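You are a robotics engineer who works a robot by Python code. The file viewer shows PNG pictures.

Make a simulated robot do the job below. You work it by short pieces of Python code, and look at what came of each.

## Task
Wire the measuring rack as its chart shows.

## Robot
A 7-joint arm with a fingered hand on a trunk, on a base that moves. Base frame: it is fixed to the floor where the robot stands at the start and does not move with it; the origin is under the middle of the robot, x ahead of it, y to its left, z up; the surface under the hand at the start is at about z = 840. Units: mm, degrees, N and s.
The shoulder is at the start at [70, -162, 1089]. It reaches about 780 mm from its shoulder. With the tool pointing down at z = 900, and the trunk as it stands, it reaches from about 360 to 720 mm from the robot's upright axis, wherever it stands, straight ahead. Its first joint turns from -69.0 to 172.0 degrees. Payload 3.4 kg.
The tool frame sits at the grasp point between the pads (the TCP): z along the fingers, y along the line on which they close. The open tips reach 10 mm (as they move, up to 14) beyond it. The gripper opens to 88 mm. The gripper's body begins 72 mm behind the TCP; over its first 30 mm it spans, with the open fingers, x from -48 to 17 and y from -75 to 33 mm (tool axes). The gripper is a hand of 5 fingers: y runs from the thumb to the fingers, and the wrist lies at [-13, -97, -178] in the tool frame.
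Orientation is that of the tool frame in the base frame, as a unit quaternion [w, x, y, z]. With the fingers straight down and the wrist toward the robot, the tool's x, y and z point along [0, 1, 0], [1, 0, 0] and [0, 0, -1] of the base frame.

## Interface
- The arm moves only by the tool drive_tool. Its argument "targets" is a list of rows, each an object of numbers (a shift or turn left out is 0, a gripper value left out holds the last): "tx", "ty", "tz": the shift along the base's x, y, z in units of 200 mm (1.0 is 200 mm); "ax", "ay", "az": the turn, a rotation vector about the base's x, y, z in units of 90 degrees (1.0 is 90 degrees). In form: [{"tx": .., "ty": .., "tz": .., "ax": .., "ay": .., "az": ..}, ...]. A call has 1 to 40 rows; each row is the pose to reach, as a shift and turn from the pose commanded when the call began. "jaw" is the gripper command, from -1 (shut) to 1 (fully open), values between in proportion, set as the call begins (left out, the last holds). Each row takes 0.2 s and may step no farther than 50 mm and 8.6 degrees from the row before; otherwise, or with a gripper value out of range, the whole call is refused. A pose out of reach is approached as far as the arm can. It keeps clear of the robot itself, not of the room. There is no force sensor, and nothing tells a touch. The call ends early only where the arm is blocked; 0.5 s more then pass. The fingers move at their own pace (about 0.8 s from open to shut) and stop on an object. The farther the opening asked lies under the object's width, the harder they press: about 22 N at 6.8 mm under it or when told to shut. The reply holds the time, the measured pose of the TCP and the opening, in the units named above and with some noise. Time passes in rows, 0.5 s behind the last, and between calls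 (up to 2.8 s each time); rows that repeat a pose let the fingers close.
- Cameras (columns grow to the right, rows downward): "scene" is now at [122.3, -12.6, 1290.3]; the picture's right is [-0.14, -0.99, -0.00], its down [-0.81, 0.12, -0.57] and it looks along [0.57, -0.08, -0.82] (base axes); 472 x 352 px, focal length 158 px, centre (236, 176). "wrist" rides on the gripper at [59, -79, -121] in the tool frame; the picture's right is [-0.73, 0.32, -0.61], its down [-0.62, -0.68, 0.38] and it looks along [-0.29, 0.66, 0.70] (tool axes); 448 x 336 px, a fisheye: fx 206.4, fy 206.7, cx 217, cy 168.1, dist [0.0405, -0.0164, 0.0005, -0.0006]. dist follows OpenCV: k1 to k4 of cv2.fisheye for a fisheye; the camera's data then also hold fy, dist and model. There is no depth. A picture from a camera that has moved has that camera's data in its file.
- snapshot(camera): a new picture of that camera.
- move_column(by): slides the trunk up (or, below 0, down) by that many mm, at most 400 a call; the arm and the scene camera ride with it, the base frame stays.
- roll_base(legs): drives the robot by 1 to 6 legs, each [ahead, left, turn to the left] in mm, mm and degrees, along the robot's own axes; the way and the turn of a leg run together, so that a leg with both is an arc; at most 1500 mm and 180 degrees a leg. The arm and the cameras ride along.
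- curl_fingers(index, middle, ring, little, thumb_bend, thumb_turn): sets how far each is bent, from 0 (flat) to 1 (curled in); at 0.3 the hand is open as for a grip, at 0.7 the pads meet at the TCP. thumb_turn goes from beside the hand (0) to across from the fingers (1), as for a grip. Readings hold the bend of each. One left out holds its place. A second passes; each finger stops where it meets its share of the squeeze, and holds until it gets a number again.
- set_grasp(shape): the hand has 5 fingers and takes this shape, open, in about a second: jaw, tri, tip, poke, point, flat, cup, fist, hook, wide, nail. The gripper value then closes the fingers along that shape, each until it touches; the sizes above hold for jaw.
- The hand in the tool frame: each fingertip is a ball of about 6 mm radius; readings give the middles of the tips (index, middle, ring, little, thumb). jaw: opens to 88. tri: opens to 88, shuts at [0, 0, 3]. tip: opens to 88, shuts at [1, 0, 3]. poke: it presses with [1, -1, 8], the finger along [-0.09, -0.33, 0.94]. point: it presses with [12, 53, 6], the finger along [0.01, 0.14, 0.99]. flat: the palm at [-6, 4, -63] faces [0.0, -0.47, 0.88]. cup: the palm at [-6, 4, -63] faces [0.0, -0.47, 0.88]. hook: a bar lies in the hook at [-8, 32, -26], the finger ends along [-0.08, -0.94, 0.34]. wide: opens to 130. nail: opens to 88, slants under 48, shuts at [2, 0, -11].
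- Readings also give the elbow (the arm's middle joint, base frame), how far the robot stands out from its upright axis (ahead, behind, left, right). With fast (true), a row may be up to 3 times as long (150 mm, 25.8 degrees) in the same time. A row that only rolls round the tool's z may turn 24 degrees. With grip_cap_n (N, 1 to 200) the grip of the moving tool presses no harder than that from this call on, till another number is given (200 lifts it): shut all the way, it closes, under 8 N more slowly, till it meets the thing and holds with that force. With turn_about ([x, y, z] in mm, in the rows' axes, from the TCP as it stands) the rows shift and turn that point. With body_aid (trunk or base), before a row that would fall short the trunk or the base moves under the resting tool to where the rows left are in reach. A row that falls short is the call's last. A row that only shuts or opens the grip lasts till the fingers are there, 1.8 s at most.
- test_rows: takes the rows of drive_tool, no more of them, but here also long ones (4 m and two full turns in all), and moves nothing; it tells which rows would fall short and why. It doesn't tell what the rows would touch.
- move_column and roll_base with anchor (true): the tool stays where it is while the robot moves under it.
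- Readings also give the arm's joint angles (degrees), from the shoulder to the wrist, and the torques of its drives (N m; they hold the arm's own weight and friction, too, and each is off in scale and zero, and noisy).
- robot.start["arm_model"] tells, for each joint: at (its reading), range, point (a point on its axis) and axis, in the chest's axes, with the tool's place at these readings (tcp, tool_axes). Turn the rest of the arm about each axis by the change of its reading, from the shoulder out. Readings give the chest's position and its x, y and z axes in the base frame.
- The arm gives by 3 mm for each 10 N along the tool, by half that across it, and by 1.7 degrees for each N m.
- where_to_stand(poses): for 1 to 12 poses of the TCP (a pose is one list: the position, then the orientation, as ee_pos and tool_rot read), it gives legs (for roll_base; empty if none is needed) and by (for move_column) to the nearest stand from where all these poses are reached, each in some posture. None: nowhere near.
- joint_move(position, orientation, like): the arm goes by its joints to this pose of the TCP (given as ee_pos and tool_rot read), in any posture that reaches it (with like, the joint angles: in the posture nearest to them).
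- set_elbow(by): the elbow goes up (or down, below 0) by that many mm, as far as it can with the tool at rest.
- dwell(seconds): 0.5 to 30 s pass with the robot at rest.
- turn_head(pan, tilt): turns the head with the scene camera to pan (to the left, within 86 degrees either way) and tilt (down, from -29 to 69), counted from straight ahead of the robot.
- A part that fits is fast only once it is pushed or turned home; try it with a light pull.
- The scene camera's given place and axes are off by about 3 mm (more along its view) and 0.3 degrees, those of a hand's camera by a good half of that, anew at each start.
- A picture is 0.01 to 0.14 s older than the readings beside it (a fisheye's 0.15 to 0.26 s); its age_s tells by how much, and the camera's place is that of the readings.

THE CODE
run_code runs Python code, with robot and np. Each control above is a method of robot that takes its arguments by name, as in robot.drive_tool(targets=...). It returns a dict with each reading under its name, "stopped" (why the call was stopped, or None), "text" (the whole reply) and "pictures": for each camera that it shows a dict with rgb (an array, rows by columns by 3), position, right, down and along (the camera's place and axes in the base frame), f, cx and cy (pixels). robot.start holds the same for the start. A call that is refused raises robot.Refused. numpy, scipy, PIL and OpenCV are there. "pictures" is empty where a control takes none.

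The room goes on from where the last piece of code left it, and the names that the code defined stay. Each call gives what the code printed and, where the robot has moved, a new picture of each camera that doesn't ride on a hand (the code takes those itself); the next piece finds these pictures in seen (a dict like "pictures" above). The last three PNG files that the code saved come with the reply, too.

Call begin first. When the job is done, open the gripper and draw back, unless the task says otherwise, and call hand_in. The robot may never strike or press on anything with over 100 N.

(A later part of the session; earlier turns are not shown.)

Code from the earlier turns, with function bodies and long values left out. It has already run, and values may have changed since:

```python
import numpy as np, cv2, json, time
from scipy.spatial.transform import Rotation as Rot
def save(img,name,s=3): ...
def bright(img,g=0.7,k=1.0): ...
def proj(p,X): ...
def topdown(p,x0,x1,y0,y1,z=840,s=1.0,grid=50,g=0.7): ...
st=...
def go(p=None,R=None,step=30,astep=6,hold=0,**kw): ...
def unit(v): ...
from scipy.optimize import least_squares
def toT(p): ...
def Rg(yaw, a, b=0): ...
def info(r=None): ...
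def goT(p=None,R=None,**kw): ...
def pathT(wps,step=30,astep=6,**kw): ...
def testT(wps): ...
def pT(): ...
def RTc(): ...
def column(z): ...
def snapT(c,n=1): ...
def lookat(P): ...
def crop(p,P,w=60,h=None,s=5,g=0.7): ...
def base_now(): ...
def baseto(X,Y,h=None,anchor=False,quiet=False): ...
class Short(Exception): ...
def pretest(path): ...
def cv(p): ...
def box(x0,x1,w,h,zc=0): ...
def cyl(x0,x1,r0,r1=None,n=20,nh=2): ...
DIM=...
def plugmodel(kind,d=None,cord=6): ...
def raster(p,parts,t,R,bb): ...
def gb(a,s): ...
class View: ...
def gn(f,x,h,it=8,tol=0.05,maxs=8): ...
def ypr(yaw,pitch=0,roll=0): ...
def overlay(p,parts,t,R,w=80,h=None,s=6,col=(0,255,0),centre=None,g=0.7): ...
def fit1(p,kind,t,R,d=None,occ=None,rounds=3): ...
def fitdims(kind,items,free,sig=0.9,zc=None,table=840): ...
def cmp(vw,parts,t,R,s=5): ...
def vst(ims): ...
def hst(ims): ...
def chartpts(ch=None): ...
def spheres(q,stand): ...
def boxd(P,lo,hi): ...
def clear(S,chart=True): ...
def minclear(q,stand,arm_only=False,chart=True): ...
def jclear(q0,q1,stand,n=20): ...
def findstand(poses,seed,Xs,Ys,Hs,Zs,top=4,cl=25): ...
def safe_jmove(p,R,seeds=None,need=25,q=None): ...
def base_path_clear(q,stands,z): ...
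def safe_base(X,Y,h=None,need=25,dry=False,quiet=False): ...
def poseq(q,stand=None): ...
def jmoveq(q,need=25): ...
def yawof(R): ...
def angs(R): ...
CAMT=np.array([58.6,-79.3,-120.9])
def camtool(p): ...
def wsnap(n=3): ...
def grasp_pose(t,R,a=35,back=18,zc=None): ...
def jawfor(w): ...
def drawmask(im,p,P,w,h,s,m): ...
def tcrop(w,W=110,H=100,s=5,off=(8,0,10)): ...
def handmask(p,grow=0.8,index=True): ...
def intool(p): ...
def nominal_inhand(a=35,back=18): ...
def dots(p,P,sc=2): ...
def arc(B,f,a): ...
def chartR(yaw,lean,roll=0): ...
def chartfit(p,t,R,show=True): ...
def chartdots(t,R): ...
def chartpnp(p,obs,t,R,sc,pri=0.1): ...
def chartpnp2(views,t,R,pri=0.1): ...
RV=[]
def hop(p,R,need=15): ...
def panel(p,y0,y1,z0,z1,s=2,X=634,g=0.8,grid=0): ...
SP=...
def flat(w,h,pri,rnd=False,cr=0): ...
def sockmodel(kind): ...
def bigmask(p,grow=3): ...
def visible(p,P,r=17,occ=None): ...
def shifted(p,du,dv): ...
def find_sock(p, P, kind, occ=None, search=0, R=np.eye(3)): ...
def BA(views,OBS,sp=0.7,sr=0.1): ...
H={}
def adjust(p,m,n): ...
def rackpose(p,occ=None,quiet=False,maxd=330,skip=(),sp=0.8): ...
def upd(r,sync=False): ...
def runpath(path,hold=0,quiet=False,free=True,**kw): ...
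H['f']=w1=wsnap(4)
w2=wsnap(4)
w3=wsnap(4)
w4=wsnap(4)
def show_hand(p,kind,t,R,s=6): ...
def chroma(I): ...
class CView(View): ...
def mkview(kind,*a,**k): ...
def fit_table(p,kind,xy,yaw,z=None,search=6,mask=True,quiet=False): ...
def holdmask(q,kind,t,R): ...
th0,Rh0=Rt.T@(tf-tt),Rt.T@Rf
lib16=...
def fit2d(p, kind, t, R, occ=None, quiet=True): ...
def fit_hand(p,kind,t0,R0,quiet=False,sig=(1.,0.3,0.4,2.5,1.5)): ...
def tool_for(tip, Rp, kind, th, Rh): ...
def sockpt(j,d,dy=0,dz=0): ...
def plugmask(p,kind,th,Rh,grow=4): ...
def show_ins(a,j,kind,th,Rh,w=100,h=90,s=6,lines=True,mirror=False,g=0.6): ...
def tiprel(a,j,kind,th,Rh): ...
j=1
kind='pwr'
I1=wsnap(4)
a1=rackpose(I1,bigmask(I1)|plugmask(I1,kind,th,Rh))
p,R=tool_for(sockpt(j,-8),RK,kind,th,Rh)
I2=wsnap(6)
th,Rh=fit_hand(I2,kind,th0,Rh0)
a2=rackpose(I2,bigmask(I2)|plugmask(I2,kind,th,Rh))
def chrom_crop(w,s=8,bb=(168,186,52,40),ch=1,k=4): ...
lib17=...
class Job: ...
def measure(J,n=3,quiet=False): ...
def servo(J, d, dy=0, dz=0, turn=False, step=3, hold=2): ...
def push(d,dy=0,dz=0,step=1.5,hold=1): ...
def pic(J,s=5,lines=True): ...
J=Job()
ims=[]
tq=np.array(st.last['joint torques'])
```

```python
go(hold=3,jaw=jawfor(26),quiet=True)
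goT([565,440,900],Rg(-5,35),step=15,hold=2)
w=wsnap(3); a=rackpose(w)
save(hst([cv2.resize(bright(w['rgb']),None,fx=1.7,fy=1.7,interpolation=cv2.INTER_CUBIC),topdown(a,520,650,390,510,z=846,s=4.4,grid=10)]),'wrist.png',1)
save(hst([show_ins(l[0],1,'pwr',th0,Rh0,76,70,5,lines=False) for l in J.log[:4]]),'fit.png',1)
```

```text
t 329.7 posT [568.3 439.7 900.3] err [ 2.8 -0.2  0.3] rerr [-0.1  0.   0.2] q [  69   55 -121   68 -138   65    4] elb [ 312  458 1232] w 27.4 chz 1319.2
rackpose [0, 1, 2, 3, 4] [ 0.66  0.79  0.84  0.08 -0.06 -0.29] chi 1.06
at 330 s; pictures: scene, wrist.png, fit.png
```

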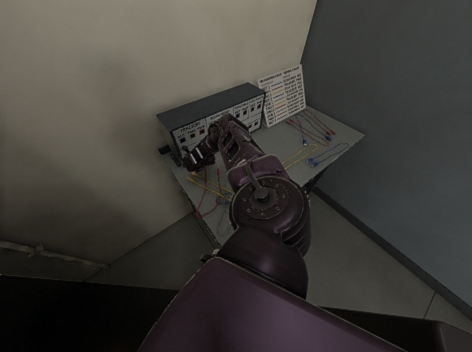

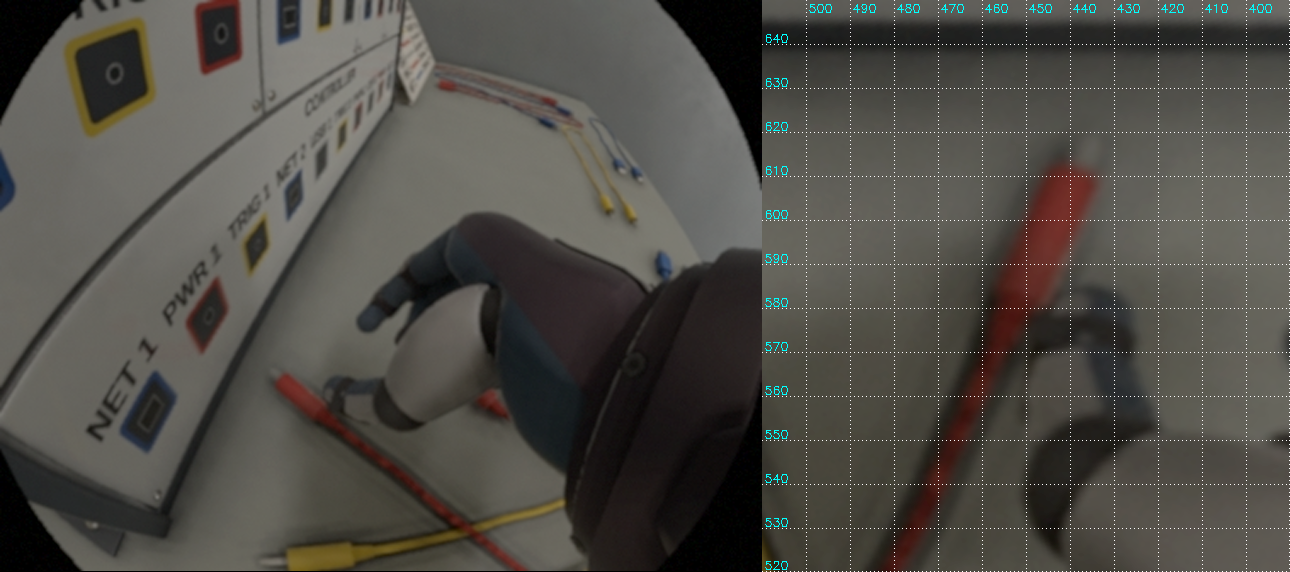

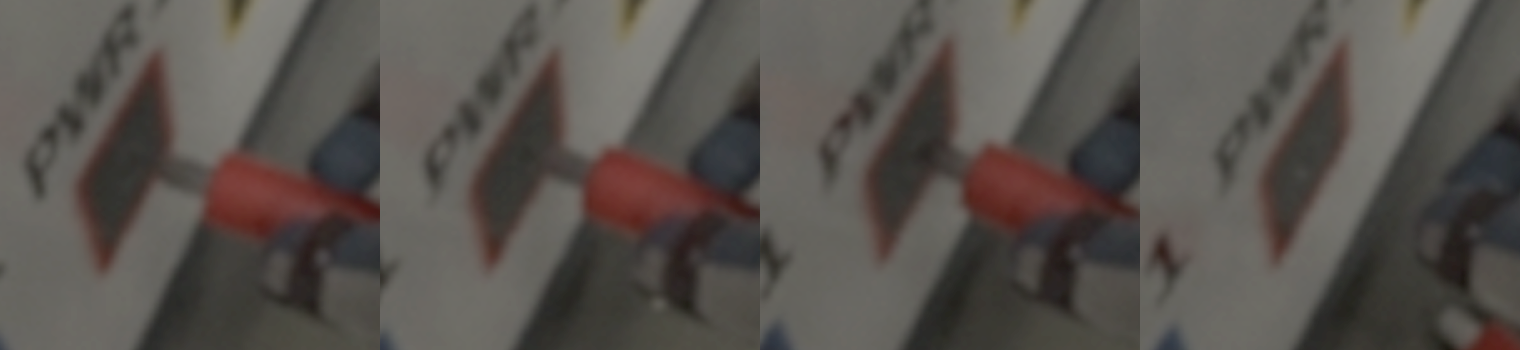

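```python
def tips(): f=st.last['fingertips']; return 'ix %s th %s d %.1f w %.1f'%(f[0],f[4],np.linalg.norm(np.array(f[0])-f[4]),st.last['grip_width'])
tP,RP=fit_table(a,'pwr',[611,440],-23,search=3)
ims=[]
gp,gR=grasp_pose(tP,RP,zc=846.3)
goT(gp+[0,0,15],gR,hold=2,jaw=jawfor(26)); 
for dz in (3,2,1,0):
    goT(gp+[0,0,dz],step=4,hold=1,quiet=True,free=False); print(dz,toT(st.mp).round(1),tips())
w=wsnap(3); a=rackpose(w); print('true tool',camtool(a)[0],'cmd',pT()); ims.append(tcrop(w,84,72,5))
for cap in (3,6,12):
    go(hold=3,jaw=-1,grip_cap_n=cap,quiet=True,free=False); print('cap',cap,tips())
ims.append(tcrop(wsnap(3),84,72,5))
goT(gp+[0,0,7],step=4,hold=1,quiet=True,free=False); print('lift',tips()); ims.append(tcrop(wsnap(3),84,72,5))
for k in range(3):
    upd(robot.dwell(seconds=4)); print('wait',tips())
ims.append(tcrop(wsnap(3),84,72,5))
save(hst(ims),'fit.png',1)
```

```text
fit pwr [609.1 440.  846.2] -23.7 rms 4.7
Traceback (most recent call last):
  File "code70", line 6, in <module>
    goT(gp+[0,0,15],gR,hold=2,jaw=jawfor(26));
    ~~~^^^^^^^^^^^^^^^^^^^^^^^^^^^^^^^^^^^^^^
Short: PRETEST would fall short: row 4 (row 4: the arm is stretched; short by 4.0 mm and 1.0 degrees; the last pose is in reach with the trunk moved by -100.0 mm; with body_aid the robot looks for a place from which the rows are in reach)
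at 330 s; pictures: scene
```

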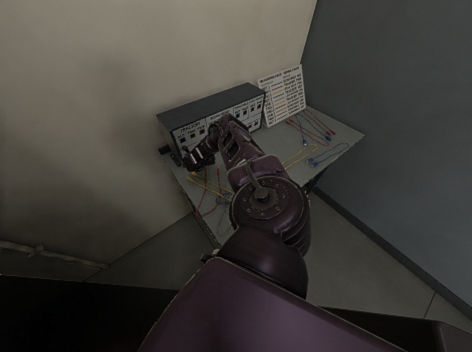

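```python
def column_keep(z):
    p0,R0=pT(),RTc(); d=z-st.last['chest position'][2]
    r=robot.move_column(by=float(d),anchor=True); upd(r)
    if np.linalg.norm(st.mp-st.p)>4: upd(r,True)
    info()
column_keep(1250)
ims=[]
goT(gp+[0,0,15],gR,hold=2,jaw=jawfor(26)); 
for dz in (3,2,1,0):
    goT(gp+[0,0,dz],step=4,hold=1,quiet=True,free=False); print(dz,toT(st.mp).round(1),tips())
w=wsnap(3); a=rackpose(w); print('true tool',camtool(a)[0],'cmd',pT()); ims.append(tcrop(w,84,72,5))
for cap in (3,6,12):
    go(hold=3,jaw=-1,grip_cap_n=cap,quiet=True,free=False); print('cap',cap,tips())
ims.append(tcrop(wsnap(3),84,72,5))
goT(gp+[0,0,7],step=4,hold=1,quiet=True,free=False); print('lift',tips()); ims.append(tcrop(wsnap(3),84,72,5))
for k in range(3):
    upd(robot.dwell(seconds=4)); print('wait',tips())
ims.append(tcrop(wsnap(3),84,72,5))
save(hst(ims),'fit.png',1)
```

```text
t 331.3 posT [568.7 440.  900.8] err [3.2 0.1 0.8] rerr [ 0.1 -0.1  0.1] q [  80   64 -121   81 -138   73   -1] elb [ 305  421 1212] w 27.4 chz 1251.2
t 332.7 posT [590.2 448.8 863.4] err [-0.6  0.7 -0.5] rerr [-0.1 -0.  -0. ] q [  70   45 -115   47 -122   75   -2] elb [ 328  512 1158] w 27.4 chz 1251.3
3 [593.7 447.3 850.1] ix [-0.2, 19.3, 3.2] th [0.3, -19.7, 1.5] d 39.0 w 27.4
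2 [592.8 447.6 850.8] ix [-0.2, 19.3, 3.2] th [0.3, -19.7, 1.5] d 39.0 w 27.4
1 [593.9 448.3 849.8] ix [-0.2, 19.3, 3.2] th [0.3, -19.7, 1.5] d 39.0 w 27.4
0 [593.3 448.1 850.6] ix [-0.2, 19.3, 3.2] th [1.2, -19.6, 1.7] d 39.0 w 27.4
rackpose [0, 1, 2] [-0.4  -1.26  0.29  0.01  0.01 -0.23] chi 0.3
true tool [591.67 447.29 850.05] cmd [590.88 447.95 849.  ]
cap 3 ix [0.6, 10.3, 2.8] th [0.5, -11.1, 3.6] d 21.4 w 9.4
cap 6 ix [0.5, 9.1, 2.5] th [0.6, -10.6, 3.4] d 19.7 w 7.4
cap 12 ix [0.5, 9.1, 2.5] th [0.2, -9.1, 1.8] d 18.2 w 6.7
lift ix [1.0, 8.8, 3.8] th [1.0, -9.7, 2.6] d 18.5 w 4.6
wait ix [0.7, 8.6, 3.1] th [1.9, -10.2, 3.3] d 18.8 w 6.6
wait ix [1.7, 9.4, 3.5] th [0.9, -10.4, 3.0] d 19.8 w 6.8
wait ix [1.7, 9.4, 3.5] th [1.8, -10.2, 1.3] d 19.7 w 8.5
at 352 s; pictures: scene, fit.png
```

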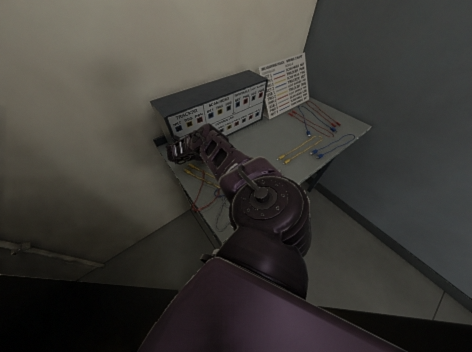

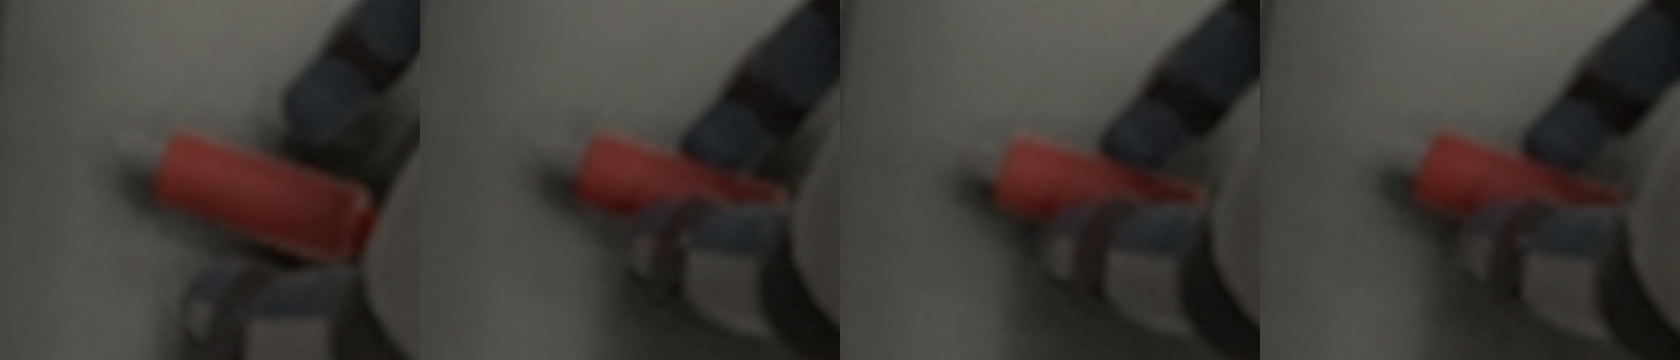

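```python
goT(gp+[0,0,1.5],step=4,hold=1,quiet=True,free=False); go(hold=3,jaw=jawfor(24),quiet=True,free=False)
goT(gp+[0,0,8],step=4,hold=1,quiet=True,free=False); print(toT(st.mp).round(1),tips(),st.last['joint torques'])
ims=[]
for dz in (0,-1.5,-3):
    goT(gp+[0,0,dz],step=4,hold=2,quiet=True,free=False); w=wsnap(2); a=rackpose(w,quiet=True)
    print(dz,'true',camtool(a)[0].round(1),'cmd',pT().round(1),tips(),st.last['joint torques'],st.last['fingertips'][1:4])
ims.append(tcrop(w,84,72,5))
for cap in (3,6,12):
    go(hold=3,jaw=-1,grip_cap_n=cap,quiet=True,free=False); print('cap',cap,tips())
ims.append(tcrop(wsnap(3),84,72,5))
goT(gp+[0,0,7],step=4,hold=1,quiet=True,free=False); print('lift',tips()); ims.append(tcrop(wsnap(3),84,72,5))
for k in range(2):
    upd(robot.dwell(seconds=4)); print('wait',tips())
ims.append(tcrop(wsnap(3),84,72,5))
save(hst(ims),'fit.png',1)
```

```text
[593.2 447.7 857.7] ix [0.2, 18.4, 4.4] th [0.2, -19.4, 2.7] d 37.8 w 23.0 [10.01, 2.48, 1.45, -1.47, -0.62, 0.31, 0.05]
0 true [591.8 446.6 850.9] cmd [590.9 448.  849. ] ix [-0.2, 18.5, 3.2] th [0.2, -19.4, 2.7] d 37.9 w 22.9 [9.58, 2.66, 0.92, -1.01, -0.26, 0.24, 0.08] [[-7.2, -3.1, -40.0], [-20.7, -5.9, -46.5], [-30.6, -6.3, -51.6]]
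-1.5 true [591.6 446.5 850.6] cmd [590.9 448.  847.5] ix [-0.2, 18.5, 3.2] th [0.2, -19.4, 2.7] d 37.9 w 23.4 [8.75, 1.91, 0.86, -1.49, -0.05, -0.1, 0.06] [[-7.2, -3.1, -40.0], [-20.7, -5.9, -46.5], [-30.6, -6.3, -51.6]]
-3 true [591.8 446.7 850. ] cmd [590.9 448.  846. ] ix [0.6, 16.1, 2.4] th [1.2, -18.3, 2.0] d 34.4 w 23.9 [7.31, 1.75, 0.76, 0.14, 0.9, -0.34, -0.06] [[-7.2, -3.1, -40.0], [-20.7, -5.9, -46.5], [-30.6, -6.3, -51.6]]
cap 3 ix [1.6, 8.8, 3.8] th [2.0, -11.6, 1.7] d 20.5 w 8.7
cap 6 ix [1.0, 7.5, 2.2] th [0.7, -11.6, 2.3] d 19.1 w 8.0
cap 12 ix [7.1, 7.3, 4.2] th [1.4, -9.1, 0.5] d 17.8 w 7.1
lift ix [1.4, 9.4, 3.8] th [2.9, -11.3, 2.6] d 20.8 w 6.1
wait ix [0.6, 7.7, 3.5] th [0.0, -11.1, 2.1] d 18.9 w 7.5
wait ix [1.3, 9.1, 4.1] th [1.7, -11.0, 1.4] d 20.3 w 4.4
at 370 s; pictures: scene, fit.png
```

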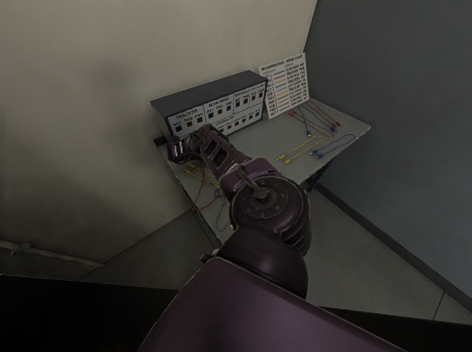

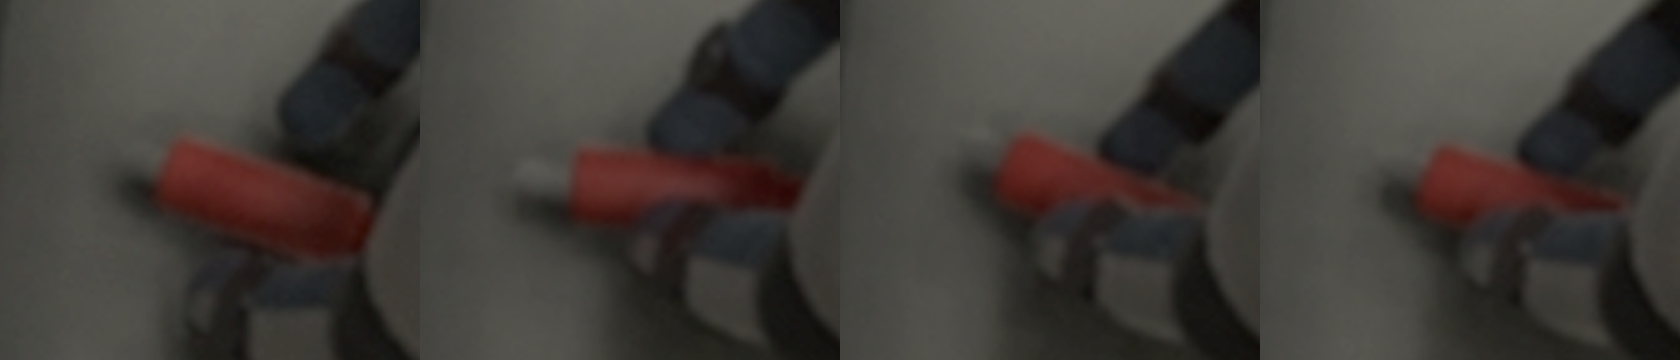

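```python
goT(gp+[0,0,2.5],step=4,hold=1,quiet=True,free=False); go(hold=3,jaw=jawfor(24),quiet=True,free=False)
goT(gp+[-15,5,30],step=8,hold=1)
RVC=[rackpose(p,quiet=True) for p in RV[:5]]; HC={k:rackpose(H[k],quiet=True) for k in H}
def fit_multi(views,kind,t,yaw):
    parts=plugmodel(kind); t=np.array(t,float); R=ypr(yaw)
    for k in range(3):
        vws=[mkview(kind,p,parts,t,R,margin=5,occ=handmask(p)) for p in views]
        if k: [v.reweight(parts,t,R,k=10) for v in vws]
        x,r,Hs=gn(lambda x:np.concatenate([v.res(parts,t+x[:3],ypr(yaw+x[3])).ravel() for v in vws]),np.zeros(4),[.3,.3,.3,1])
        t=t+x[:3]; yaw+=x[3]; R=ypr(yaw)
    print(kind,t.round(2),round(yaw,1),[round(float(v.reweight(parts,t,R)),1) for v in vws]); return t,R
for views,kind,t,yaw in (([RVC[1],HC['a'],HC['b']],'pwr',[543.3,432.6,846.2],-22),([RVC[3],HC['a'],HC['b']],'pwr',[543.3,432.6,846.2],-22),([RVC[3],HC['c']],'pwr',[508,399.6,846.2],-35),([HC['a'],HC['b'],HC['f']],'pwr',[543.3,432.6,846.2],-22)):
    fit_multi(views,kind,t,yaw)
for k in (1,3):
    for z in (844,846,848): fit_table(RVC[k],'pwr',[543.3,432.6],-22,z=z,search=3)
```

```text
t 373.8 posT [578.5 453.8 879.3] err [2.2 0.7 0.3] rerr [-0.  -0.1  0.1] q [  75   49 -119   59 -122   78    3] elb [ 327  489 1180] w 24.7 chz 1250.2
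pwr [544.35 432.3  845.69] -22.7 [6.9, 5.4, 4.1]
pwr [543.74 432.6  845.95] -22.6 [7.1, 5.2, 3.5]
pwr [508.29 399.59 846.03] -35.0 [16.8, 3.6]
pwr [543.4  432.66 846.19] -22.8 [5.1, 3.6, 4.5]
fit pwr [546.8 432.1 844. ] -22.4 rms 5.4
fit pwr [544.9 432.2 846. ] -22.4 rms 6.8
fit pwr [543.3 432.4 848. ] -22.1 rms 8.5
fit pwr [545.2 433.8 844. ] -22.3 rms 6.1
fit pwr [544.1 432.6 846. ] -22.2 rms 6.4
fit pwr [542.9 431.4 848. ] -22.2 rms 7.0
at 374 s; pictures: scene
```

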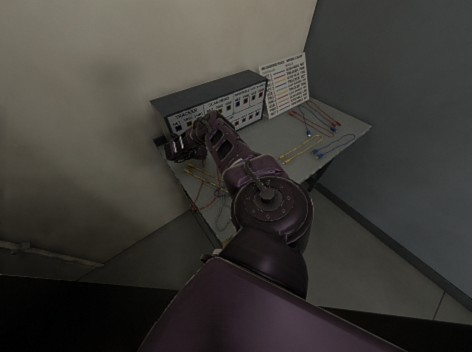

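```python
r=robot.set_grasp(shape='nail'); upd(r); go(hold=2,jaw=jawfor(25),quiet=True,free=False); print(tips(),st.last['fingertips'][1:4])
w=wsnap(3); a=rackpose(w); tP,RP=fit_table(a,'pwr',[609,440],-23,search=6)
ims=[tcrop(w,84,72,5,(8,0,-3))]
PN=np.array([0.5,0,-10.5]); gR=Rg(yawof(RP),30); c=tP+RP@[-18,0,0]
off=camtool(a)[0]-pT(); print('off',off)
def at(zc): return np.array([c[0],c[1],zc])-gR@PN
print(at(846),testT([(at(860),gR),(at(846),gR)]))
goT(at(862),gR,hold=2,step=10)
for zc in (854,851,849,847,845):
    goT(at(zc),step=4,hold=2,quiet=True,free=False); w=wsnap(1); a=rackpose(w,quiet=True); e=camtool(a)[0]-pT()
    print(zc,'true-cmd',e.round(1),tips(),st.last['joint torques'])
    if e[2]>2.2: break
ims.append(tcrop(w,84,72,5,(8,0,-3)))
save(hst(ims),'fit.png',1)
```

```text
ix [2.2, 18.0, -11.1] th [1.3, -19.2, -11.4] d 37.2 w 24.9 [[-6.8, -3.6, -40.3], [-20.7, -5.9, -46.3], [-30.2, -7.5, -52.6]]
rackpose [0, 1, 2, 3, 4] [-0.39 -1.46 -1.    0.07  0.03 -0.18] chi 0.52
fit pwr [609.3 441.  846.2] -21.9 rms 5.8
off [ 0.71 -0.41 -0.15]
[597.05 445.88 836.66] every row is in reach
t 378.3 posT [599.8 445.5 853.7] err [ 2.4 -0.4  0.9] rerr [ 0.2 -0.1 -0.3] q [  69   42 -116   37 -115   70  -14] elb [ 330  528 1149] w 25.0 chz 1250.2
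854 true-cmd [ 0.5 -1.  -0.9] ix [2.2, 18.0, -11.1] th [1.3, -19.2, -11.4] d 37.2 w 25.0 [10.86, 3.14, 0.59, -1.61, -0.65, 0.23, 0.07]
851 true-cmd [-0.1 -0.8 -1. ] ix [2.2, 18.0, -11.1] th [1.3, -19.2, -11.4] d 37.2 w 25.0 [10.93, 2.33, 0.75, -1.41, -0.62, 0.28, 0.05]
849 true-cmd [ 0.6 -0.4 -0.4] ix [2.2, 18.0, -11.1] th [1.3, -19.2, -11.4] d 37.2 w 25.0 [10.6, 2.67, 0.63, -1.86, -0.6, 0.27, 0.0]
847 true-cmd [ 0.9 -0.9 -0.2] ix [2.2, 18.0, -11.1] th [1.3, -19.2, -11.4] d 37.2 w 25.0 [10.25, 2.57, 0.36, -1.55, -0.61, 0.23, 0.11]
845 true-cmd [ 0.7 -1.5  0.3] ix [2.2, 18.0, -11.1] th [1.7, -18.6, -12.1] d 36.6 w 25.1 [9.42, 2.35, 0.61, -1.32, -0.17, 0.03, 0.01]
at 383 s; pictures: scene, fit.png
```

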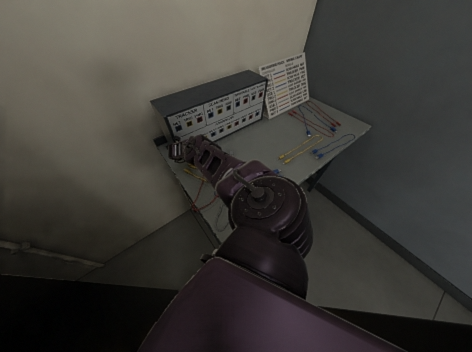

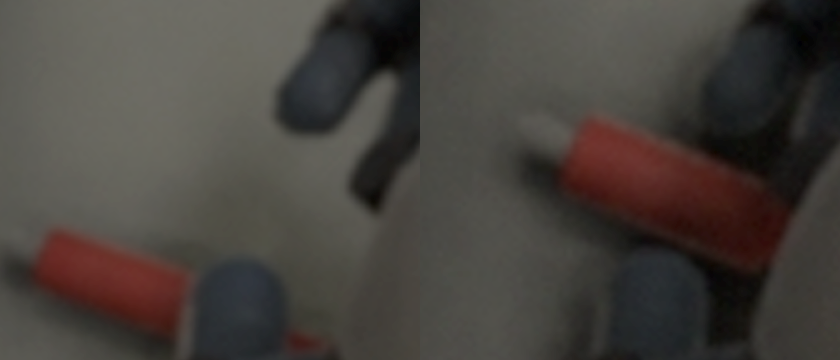

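```python
goT(at(845.8),step=4,hold=2,quiet=True,free=False)
wa=wsnap(3); ims=[]
go(hold=4,jaw=-1,grip_cap_n=5,quiet=True,free=False); print('cap5',tips()); wb=wsnap(3)
goT(at(860),step=5,hold=2,quiet=True,free=False); print('lift',tips()); wc=wsnap(3)
go(hold=3,jaw=-1,grip_cap_n=12,quiet=True,free=False); print('cap12',tips()); wd=wsnap(3)
upd(robot.dwell(seconds=6)); print('wait',tips()); we=wsnap(3)
go(hold=3,jaw=-1,grip_cap_n=22,quiet=True,free=False); print('cap22',tips()); wf=wsnap(3)
upd(robot.dwell(seconds=8)); print('wait',tips()); wg=wsnap(3)
go(hold=2,jaw=-1,grip_cap_n=12,quiet=True,free=False); print('cap12',tips()); wh=wsnap(3)
ims=[tcrop(w,84,72,5,(8,0,-3)) for w in (wa,wb,wc,wd,we,wf,wg,wh)]
save(vst([hst(ims[:4]),hst(ims[4:])]),'fit.png',1)
```

```text
cap5 ix [3.7, 5.3, -10.6] th [2.3, -14.5, -12.5] d 19.9 w 8.6
lift ix [3.0, 5.9, -9.8] th [2.3, -14.5, -12.5] d 20.6 w 7.8
cap12 ix [3.0, 5.0, -10.1] th [1.7, -13.3, -11.3] d 18.4 w 3.6
wait ix [3.0, 5.0, -10.1] th [1.7, -13.3, -11.3] d 18.4 w 3.6
cap22 ix [3.6, 5.4, -10.2] th [0.8, -14.4, -10.8] d 20.0 w 2.9
wait ix [3.6, 5.4, -10.2] th [2.7, -13.7, -10.8] d 19.1 w 3.4
cap12 ix [3.6, 5.4, -10.2] th [2.1, -13.7, -10.9] d 19.2 w 2.9
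at 403 s; pictures: scene, fit.png
```

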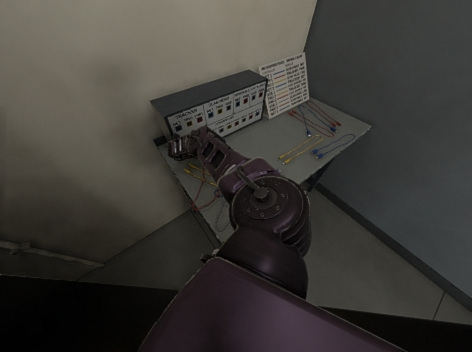

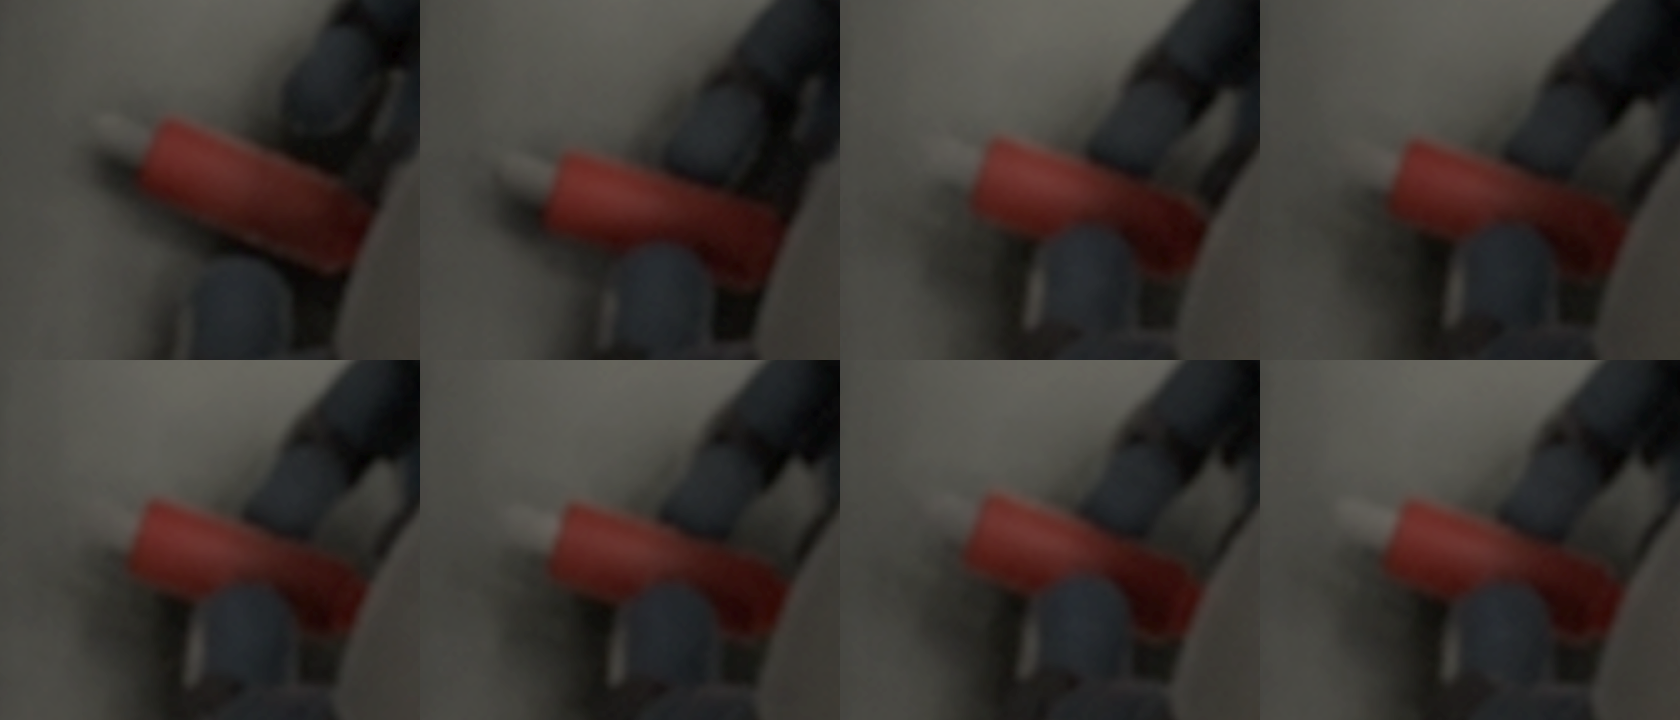

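```python
lib18='''
_handmask_tip=handmask if 'nail' not in handmask.__code__.co_names+handmask.__code__.co_consts else _handmask_tip
def handmask(p,grow=0.8,index=True):
    f=np.array(p['tips'])
    if f[0,2]>-5 or p.get('shape')=='nonail': return _handmask_tip(p,grow,index)
    t,R=camtool(p); ix,th=f[0].copy(),f[4].copy(); m=np.zeros(p['rgb'].shape[:2],np.uint8); 'nail'
    ch=[[(th,6.),(th+[0,-16,-5],6.5),(th+[-2,-22,-22],8.)],[(np.array([-3,-37,-42.]),11.),(np.array([-5,-30,-58.]),16.),(np.array([-6,-28,-75.]),15.)]]
    if index: ch+=[[(ix,5.8),(ix+[0,14,-3],6.5),(ix+[2,27,-14],7.5),(np.array([8,22,-62.]),10.)]]
    for c in ch:
        for (a,ra),(b,rb) in zip(c[:-1],c[1:]):
            for k in np.linspace(0,1,10):
                P=t+R@(a+(b-a)*k); r=(ra+(rb-ra)*k); uv=proj(p,P); rp=p['f']*r/np.linalg.norm(P-p['position'])+grow
                cv2.circle(m,(int(uv[0]*16),int(uv[1]*16)),int(rp*16),1,-1,cv2.LINE_8,4)
    return m>0
def show_hand(p,kind,t,R,s=5):
    q=intool(p); P=t+R@[-10,0,0]
    im=drawmask(overlay(q,plugmodel(kind),t,R,84,72,s),q,P,84,72,s,holdmask(q,kind,t,R)); c=proj(q,P)
    for k in (0,4):
        f=p['tips'][k]; uv=(proj(q,f)-c+[42,36])*s; cv2.circle(im,(int(uv[0]),int(uv[1])),3,(255,255,0),1)
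    return im
def fit_hand(p,kind,t0,R0,quiet=False,sig=(1.,0.7,0.5,2.5,1.5),back=18):
    q=intool(p); t1,R1,x2=fit2d(p,kind,t0,R0); c0=np.array([-back,0,0.]); pin=t0+R0@c0; sig=np.array(sig,float)
    def P(x):
        R=R0@Rot.from_rotvec(np.radians([0,-x[3],x[4]])).as_matrix(); return pin+R0@x[:3]-R@c0,R
    L=np.array([[0,0,0],[-25,0,0.]]); uv=proj(q,L@R1.T+t1); W=np.array([[1/0.1],[1/0.4]])
    def f(x):
        t,R=P(x); return np.r_[((proj(q,L@R.T+t)-uv)*W).ravel(),x/sig]
    x=least_squares(f,np.zeros(5)).x; t,R=P(x); tip=t+R@[DIM[kind][3],0,0]; st.x2=x2
    if not quiet: print('inhand 2d',x2.round(2),'-> dx',x.round(1),'tip',tip.round(2),'yaw,a',np.round([yawof(Rg(0,30)@R),np.degrees(np.arctan2(R[2,0],R[0,0]))],1))
    return t,R
def fit_free(p,kind,t,R,quiet=False):
    q=intool(p); parts=plugmodel(kind); n=5 if kind in('trig','pwr') else 6
    def P(x): return t+R@x[:3],R@Rot.from_rotvec(np.radians([x[5] if n==6 else 0,-x[3],x[4]])).as_matrix()
    x=np.zeros(n)
    for k in range(3):
        vw=mkview(kind,q,parts,*P(x),margin=4,occ=holdmask(q,kind,t,R),sig=1.05)
        if k: vw.reweight(parts,*P(x),k=10)
        x,r,H=gn(lambda x:np.r_[vw.res(parts,*P(x)).ravel(),x*1.5],x,[.3,.3,.3,1,1,1.5][:n],it=8)
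    t1,R1=P(x)
    if not quiet: print('free',x.round(1),'tip',(t1+R1@[DIM[kind][3],0,0]).round(2))
    return t1,R1
'''
open('lib18.py','w').write(lib18); exec(lib18)
ims=[]
for w in (wa,wb):
    a=rackpose(w,quiet=True); tf,Rf=fit_table(a,'pwr',tP,yawof(RP),search=3); tt,Rt=camtool(a); th0,Rh0=Rt.T@(tf-tt),Rt.T@Rf
    print('pinch in plug',Rh0.T@((w['tips'][0]+w['tips'][4])/2-th0)); ims.append(show_hand(w,'pwr',th0,Rh0)); fit_free(w,'pwr',th0,Rh0)
for w in (wc,wd,we,wf,wg,wh):
    th,Rh=fit_hand(w,'pwr',th0,Rh0); fit_free(w,'pwr',th,Rh)
    if w is wc or w is wh: ims.append(show_hand(w,'pwr',th,Rh))
save(hst(ims),'fit.png',1)
```

```text
fit pwr [611.1 441.  846.2] -24.6 rms 7.1
pinch in plug [-18.94  -1.53   0.81]
free [ 0.9 -1.  -1.7  6.5  4. ] tip [25.35 -0.22  4.54]
fit pwr [613.5 447.4 846.2] -16.9 rms 7.0
pinch in plug [-17.4   -1.57   1.78]
free [ 0.4 -2.3 -4.1 -1.3 -0.7] tip [23.23 -6.25  7.2 ]
inhand 2d [-0.43  1.97  2.41] -> dx [-0.4 -1.3  0.4  2.4 -1.4] tip [25.42 -6.63  1.75] yaw,a [ 4.  27.8]
free [ 0.5 -3.6 -6.  -2.2 -0.9] tip [23.09 -2.92  7.73]
inhand 2d [0.02 1.73 2.12] -> dx [ 0.  -1.2  0.4  2.1 -1.2] tip [25.71 -6.94  2.1 ] yaw,a [ 4.2 28. ]
free [ 0.6 -2.8 -4.8  1.1  1.2] tip [24.25 -4.35  6.58]
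inhand 2d [-0.08  1.58  1.95] -> dx [-0.1 -1.1  0.3  2.  -1.2] tip [25.55 -7.07  2.15] yaw,a [ 4.3 28.2]
free [ 0.7 -3.9 -6.3 -0.6 -0.1] tip [23.4  -3.23  8.28]
inhand 2d [-0.28  1.15  0.97] -> dx [-0.3 -0.9  0.3  1.  -0.6] tip [25.11 -7.49  2.48] yaw,a [ 4.8 29.1]
free [ 0.5 -3.2 -5.1 -0.9 -0.3] tip [23.23 -4.32  7.49]
inhand 2d [0.53 2.36 4.61] -> dx [ 0.5 -1.2  0.4  4.4 -2.5] tip [26.68 -6.29  1.41] yaw,a [ 2.9 25.8]
free [ 0.5 -3.4 -5.7 -1.7 -1. ] tip [24.67 -2.75  7.09]
inhand 2d [0.38 1.43 2.96] -> dx [ 0.4 -0.7  0.2  2.8 -1.6] tip [26.05 -7.22  2.12] yaw,a [ 3.8 27.4]
free [ 0.7 -3.3 -5.5  0.   0.1] tip [24.29 -3.98  7.43]
at 403 s; pictures: fit.png
```

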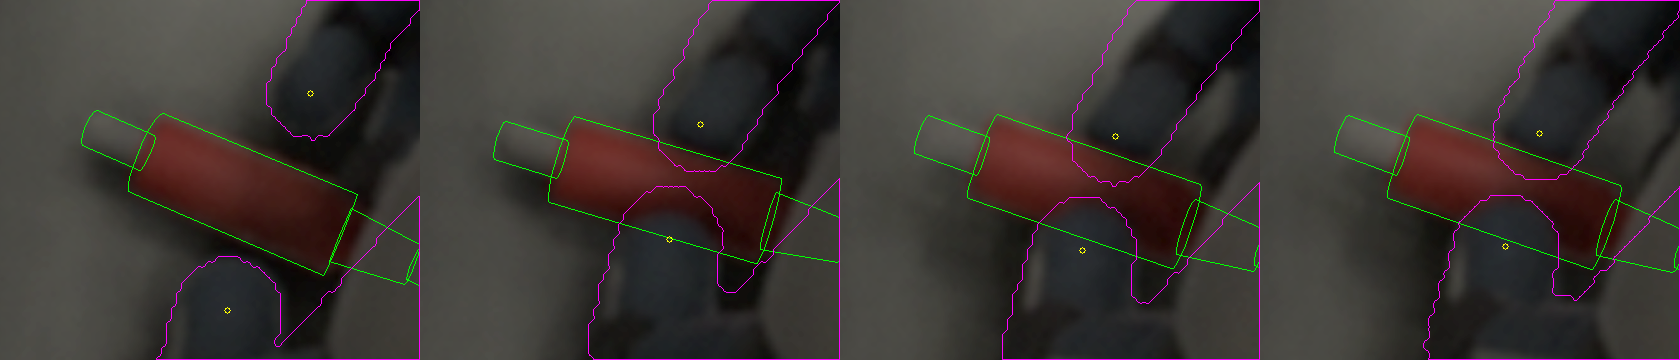

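```python
J=Job(); J.j=1; J.kind='pwr'; J.th0,J.Rh0=th0,Rh0; J.log=[]
th,Rh=fit_hand(wh,'pwr',th0,Rh0)
p,R=tool_for(sockpt(1,-14),RK,'pwr',th,Rh)
print('cam',p+R@CAMT)
pathT([(pT()+[-8,0,20],None),(p-[8,0,0],R),(p,R)],step=12,astep=4,hold=3)
ims=[]
measure(J); servo(J,-7,turn=True); measure(J); ims.append(pic(J)); print('cam',J.a['position'])
servo(J,-4); measure(J); ims.append(pic(J))
save(hst(ims+[pic(J,lines=False)]),'fit.png',1); save(bright(J.a['rgb']),'wrist.png',2)
```

```text
inhand 2d [0.38 1.43 2.96] -> dx [ 0.4 -0.7  0.2  2.8 -1.6] tip [26.05 -7.22  2.12] yaw,a [ 3.8 27.4]
cam [ 603.42  517.89 1025.11]
t 405.4 posT [601.9 437.5 891.8] err [ 0.6 -0.5  0.6] rerr [ 0.2 -0.1 -0.2] q [  78   56 -120   62 -126   67  -18] elb [ 319  456 1196] w 2.8 chz 1250.2
inhand 2d [0.95 1.23 2.1 ] -> dx [ 0.9 -0.7  0.2  2.1 -1.1] tip [26.38 -7.54  2.66] yaw,a [ 4.3 28.1]
rackpose [0, 1, 2] [-0.52 -0.38 -0.69  0.02  0.03 -0.15] chi 0.41
  tip rel [-14.1   -1.13  -0.27] ang [ 0.2 -0.5  0.1] | true-cmd [-0.79 -1.17 -0.1 ] tips [4.4, 4.5, -9.1] [2.1, -13.7, -10.9] w 2.8
inhand 2d [1.01 1.23 2.11] -> dx [ 1.  -0.7  0.2  2.1 -1.1] tip [26.44 -7.55  2.68] yaw,a [ 4.3 28. ]
rackpose [0, 1] [-0.06  0.13  0.69  0.01 -0.   -0.17] chi 0.57
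  tip rel [-6.36  0.4   0.4 ] ang [ 0.2 -0.2 -0.2] | true-cmd [-0.22 -0.92  0.39] tips [4.4, 4.5, -9.1] [2.1, -13.7, -10.9] w 2.8
cam [ 609.79  518.5  1025.39]
inhand 2d [1.06 1.26 2.17] -> dx [ 1.  -0.7  0.3  2.2 -1.2] tip [26.5  -7.52  2.67] yaw,a [ 4.3 28. ]
rackpose [0] [-0.02  0.22 -0.04  0.01  0.    0.  ] chi 0.04
  tip rel [-4.06 -1.32 -0.79] ang [ 0.3 -0.  -0.2] | true-cmd [-0.31 -2.23 -0.49] tips [4.4, 4.5, -9.1] [2.1, -13.7, -10.9] w 2.8
at 407 s; pictures: scene, fit.png, wrist.png
```

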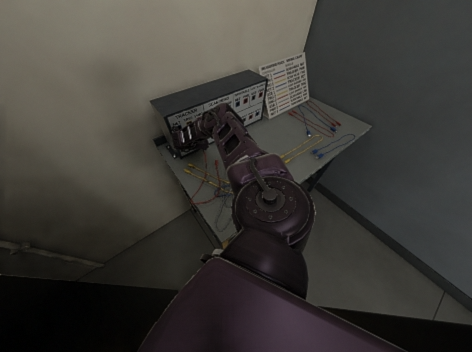

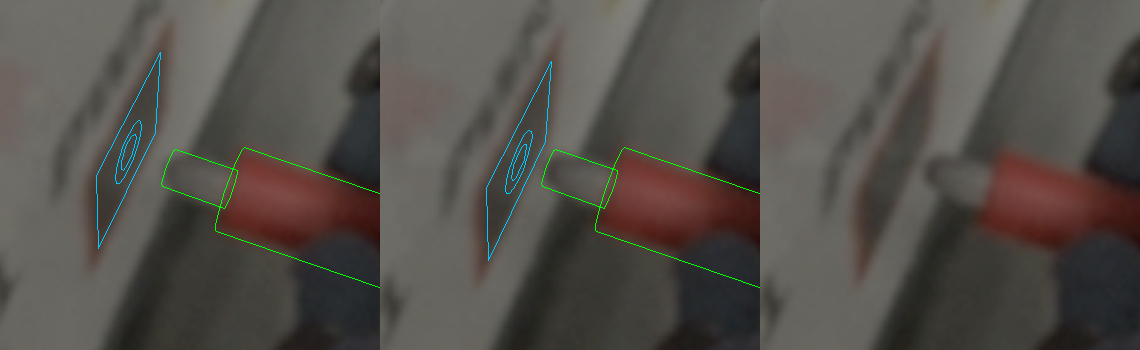

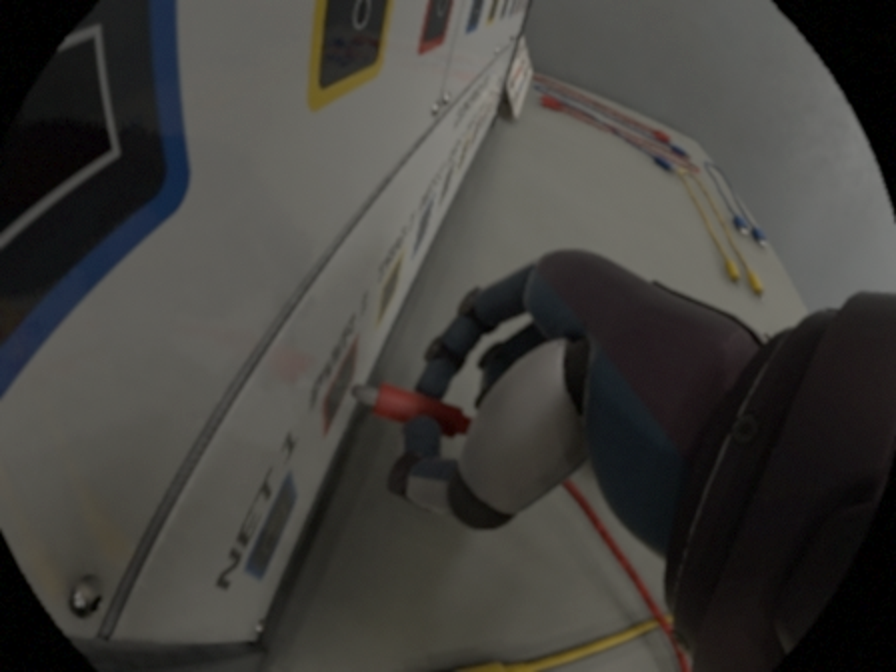

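```python
goT(pT()+[-25,0,0],step=10,quiet=True,free=False)
th,Rh=J.th,J.Rh
p,R=tool_for([585,432,846.8],ypr(-15),'pwr',th,Rh)
pathT([(p+[0,0,20],R)],step=12,quiet=True); goT(p,step=5,hold=2,free=False)
go(hold=3,jaw=jawfor(25),quiet=True,free=False); goT(p+[0,0,30],step=8,quiet=True)
# tilt test on a free spot
PN=np.array([1.0,0,-11.0])
for a_ in (38,45):
    gR=Rg(-15,a_); c=np.array([575.,372])
    goT(np.r_[c,868]-gR@PN,gR,hold=2,step=15)
    for zc in (856,852,849,847,845):
        goT(np.r_[c,zc]-gR@PN,step=4,hold=2,quiet=True,free=False); w=wsnap(1); a=rackpose(w,quiet=True); e=camtool(a)[0]-pT()
        print(a_,zc,'true-cmd',e.round(1),st.last['joint torques'][3:6],tips()[:44],st.last['fingertips'][2:4])
        if e[2]>1.8: break
    goT(np.r_[c,875]-gR@PN,step=10,quiet=True)
save(bright(wsnap(2)['rgb']),'wrist.png',2)
```

```text
t 411.0 posT [560.2 432.4 836.6] err [ 1.  -0.7 -0.1] rerr [0.2 0.  0. ] q [  70   51 -120   56 -119   70   -5] elb [ 319  483 1166] w 2.8 chz 1253.0
t 415.7 posT [581.  368.3 858.5] err [ 0.2 -1.9 -0.2] rerr [0.1 0.  0.1] q [  70   58 -122   59 -132   62    1] elb [ 308  446 1174] w 25.9 chz 1253.0
38 856 true-cmd [-0.5 -0.7  0.4] [-1.5, -0.54, 0.35] ix [2.0, 18.2, -11.1] th [1.9, -18.4, -12.3] [[-21.1, -5.9, -47.0], [-30.4, -7.2, -53.0]]
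38 852 true-cmd [-0.9 -1.2 -0.4] [-1.91, -0.55, 0.31] ix [2.0, 18.2, -11.1] th [1.9, -18.4, -12.3] [[-21.1, -5.9, -47.0], [-30.4, -7.2, -53.0]]
38 849 true-cmd [-0.7 -0.8 -0.5] [-1.8, -0.39, 0.17] ix [2.0, 18.2, -11.1] th [1.9, -18.4, -12.3] [[-21.1, -5.9, -47.0], [-30.4, -7.2, -53.0]]
38 847 true-cmd [-1.3 -0.8  1. ] [-1.12, -0.07, -0.09] ix [2.0, 18.2, -11.1] th [1.9, -18.4, -12.3] [[-21.1, -5.9, -47.0], [-30.4, -7.2, -53.0]]
38 845 true-cmd [-1.5 -0.5  2.7] [-0.55, 0.47, -0.32] ix [2.0, 18.2, -11.1] th [1.9, -18.4, -12.3] [[-20.3, -5.8, -45.8], [-30.4, -7.2, -53.0]]
t 421.6 posT [583.6 371.1 859.2] err [ 1.8  0.9 -0.3] rerr [-0.  -0.   0.1] q [  68   58 -122   61 -139   64   12] elb [ 308  443 1167] w 25.9 chz 1251.9
45 856 true-cmd [-0.5 -0.3  0.6] [-1.8, -0.54, 0.44] ix [2.0, 18.2, -11.1] th [1.9, -18.4, -12.3] [[-20.3, -5.8, -45.8], [-30.4, -7.2, -53.0]]
45 852 true-cmd [-0.6 -0.6  2.1] [-1.03, 0.01, -0.14] ix [2.0, 18.2, -11.1] th [1.9, -18.4, -12.3] [[-19.8, -5.8, -46.5], [-30.4, -7.2, -53.0]]
at 425 s; pictures: scene, wrist.png
```

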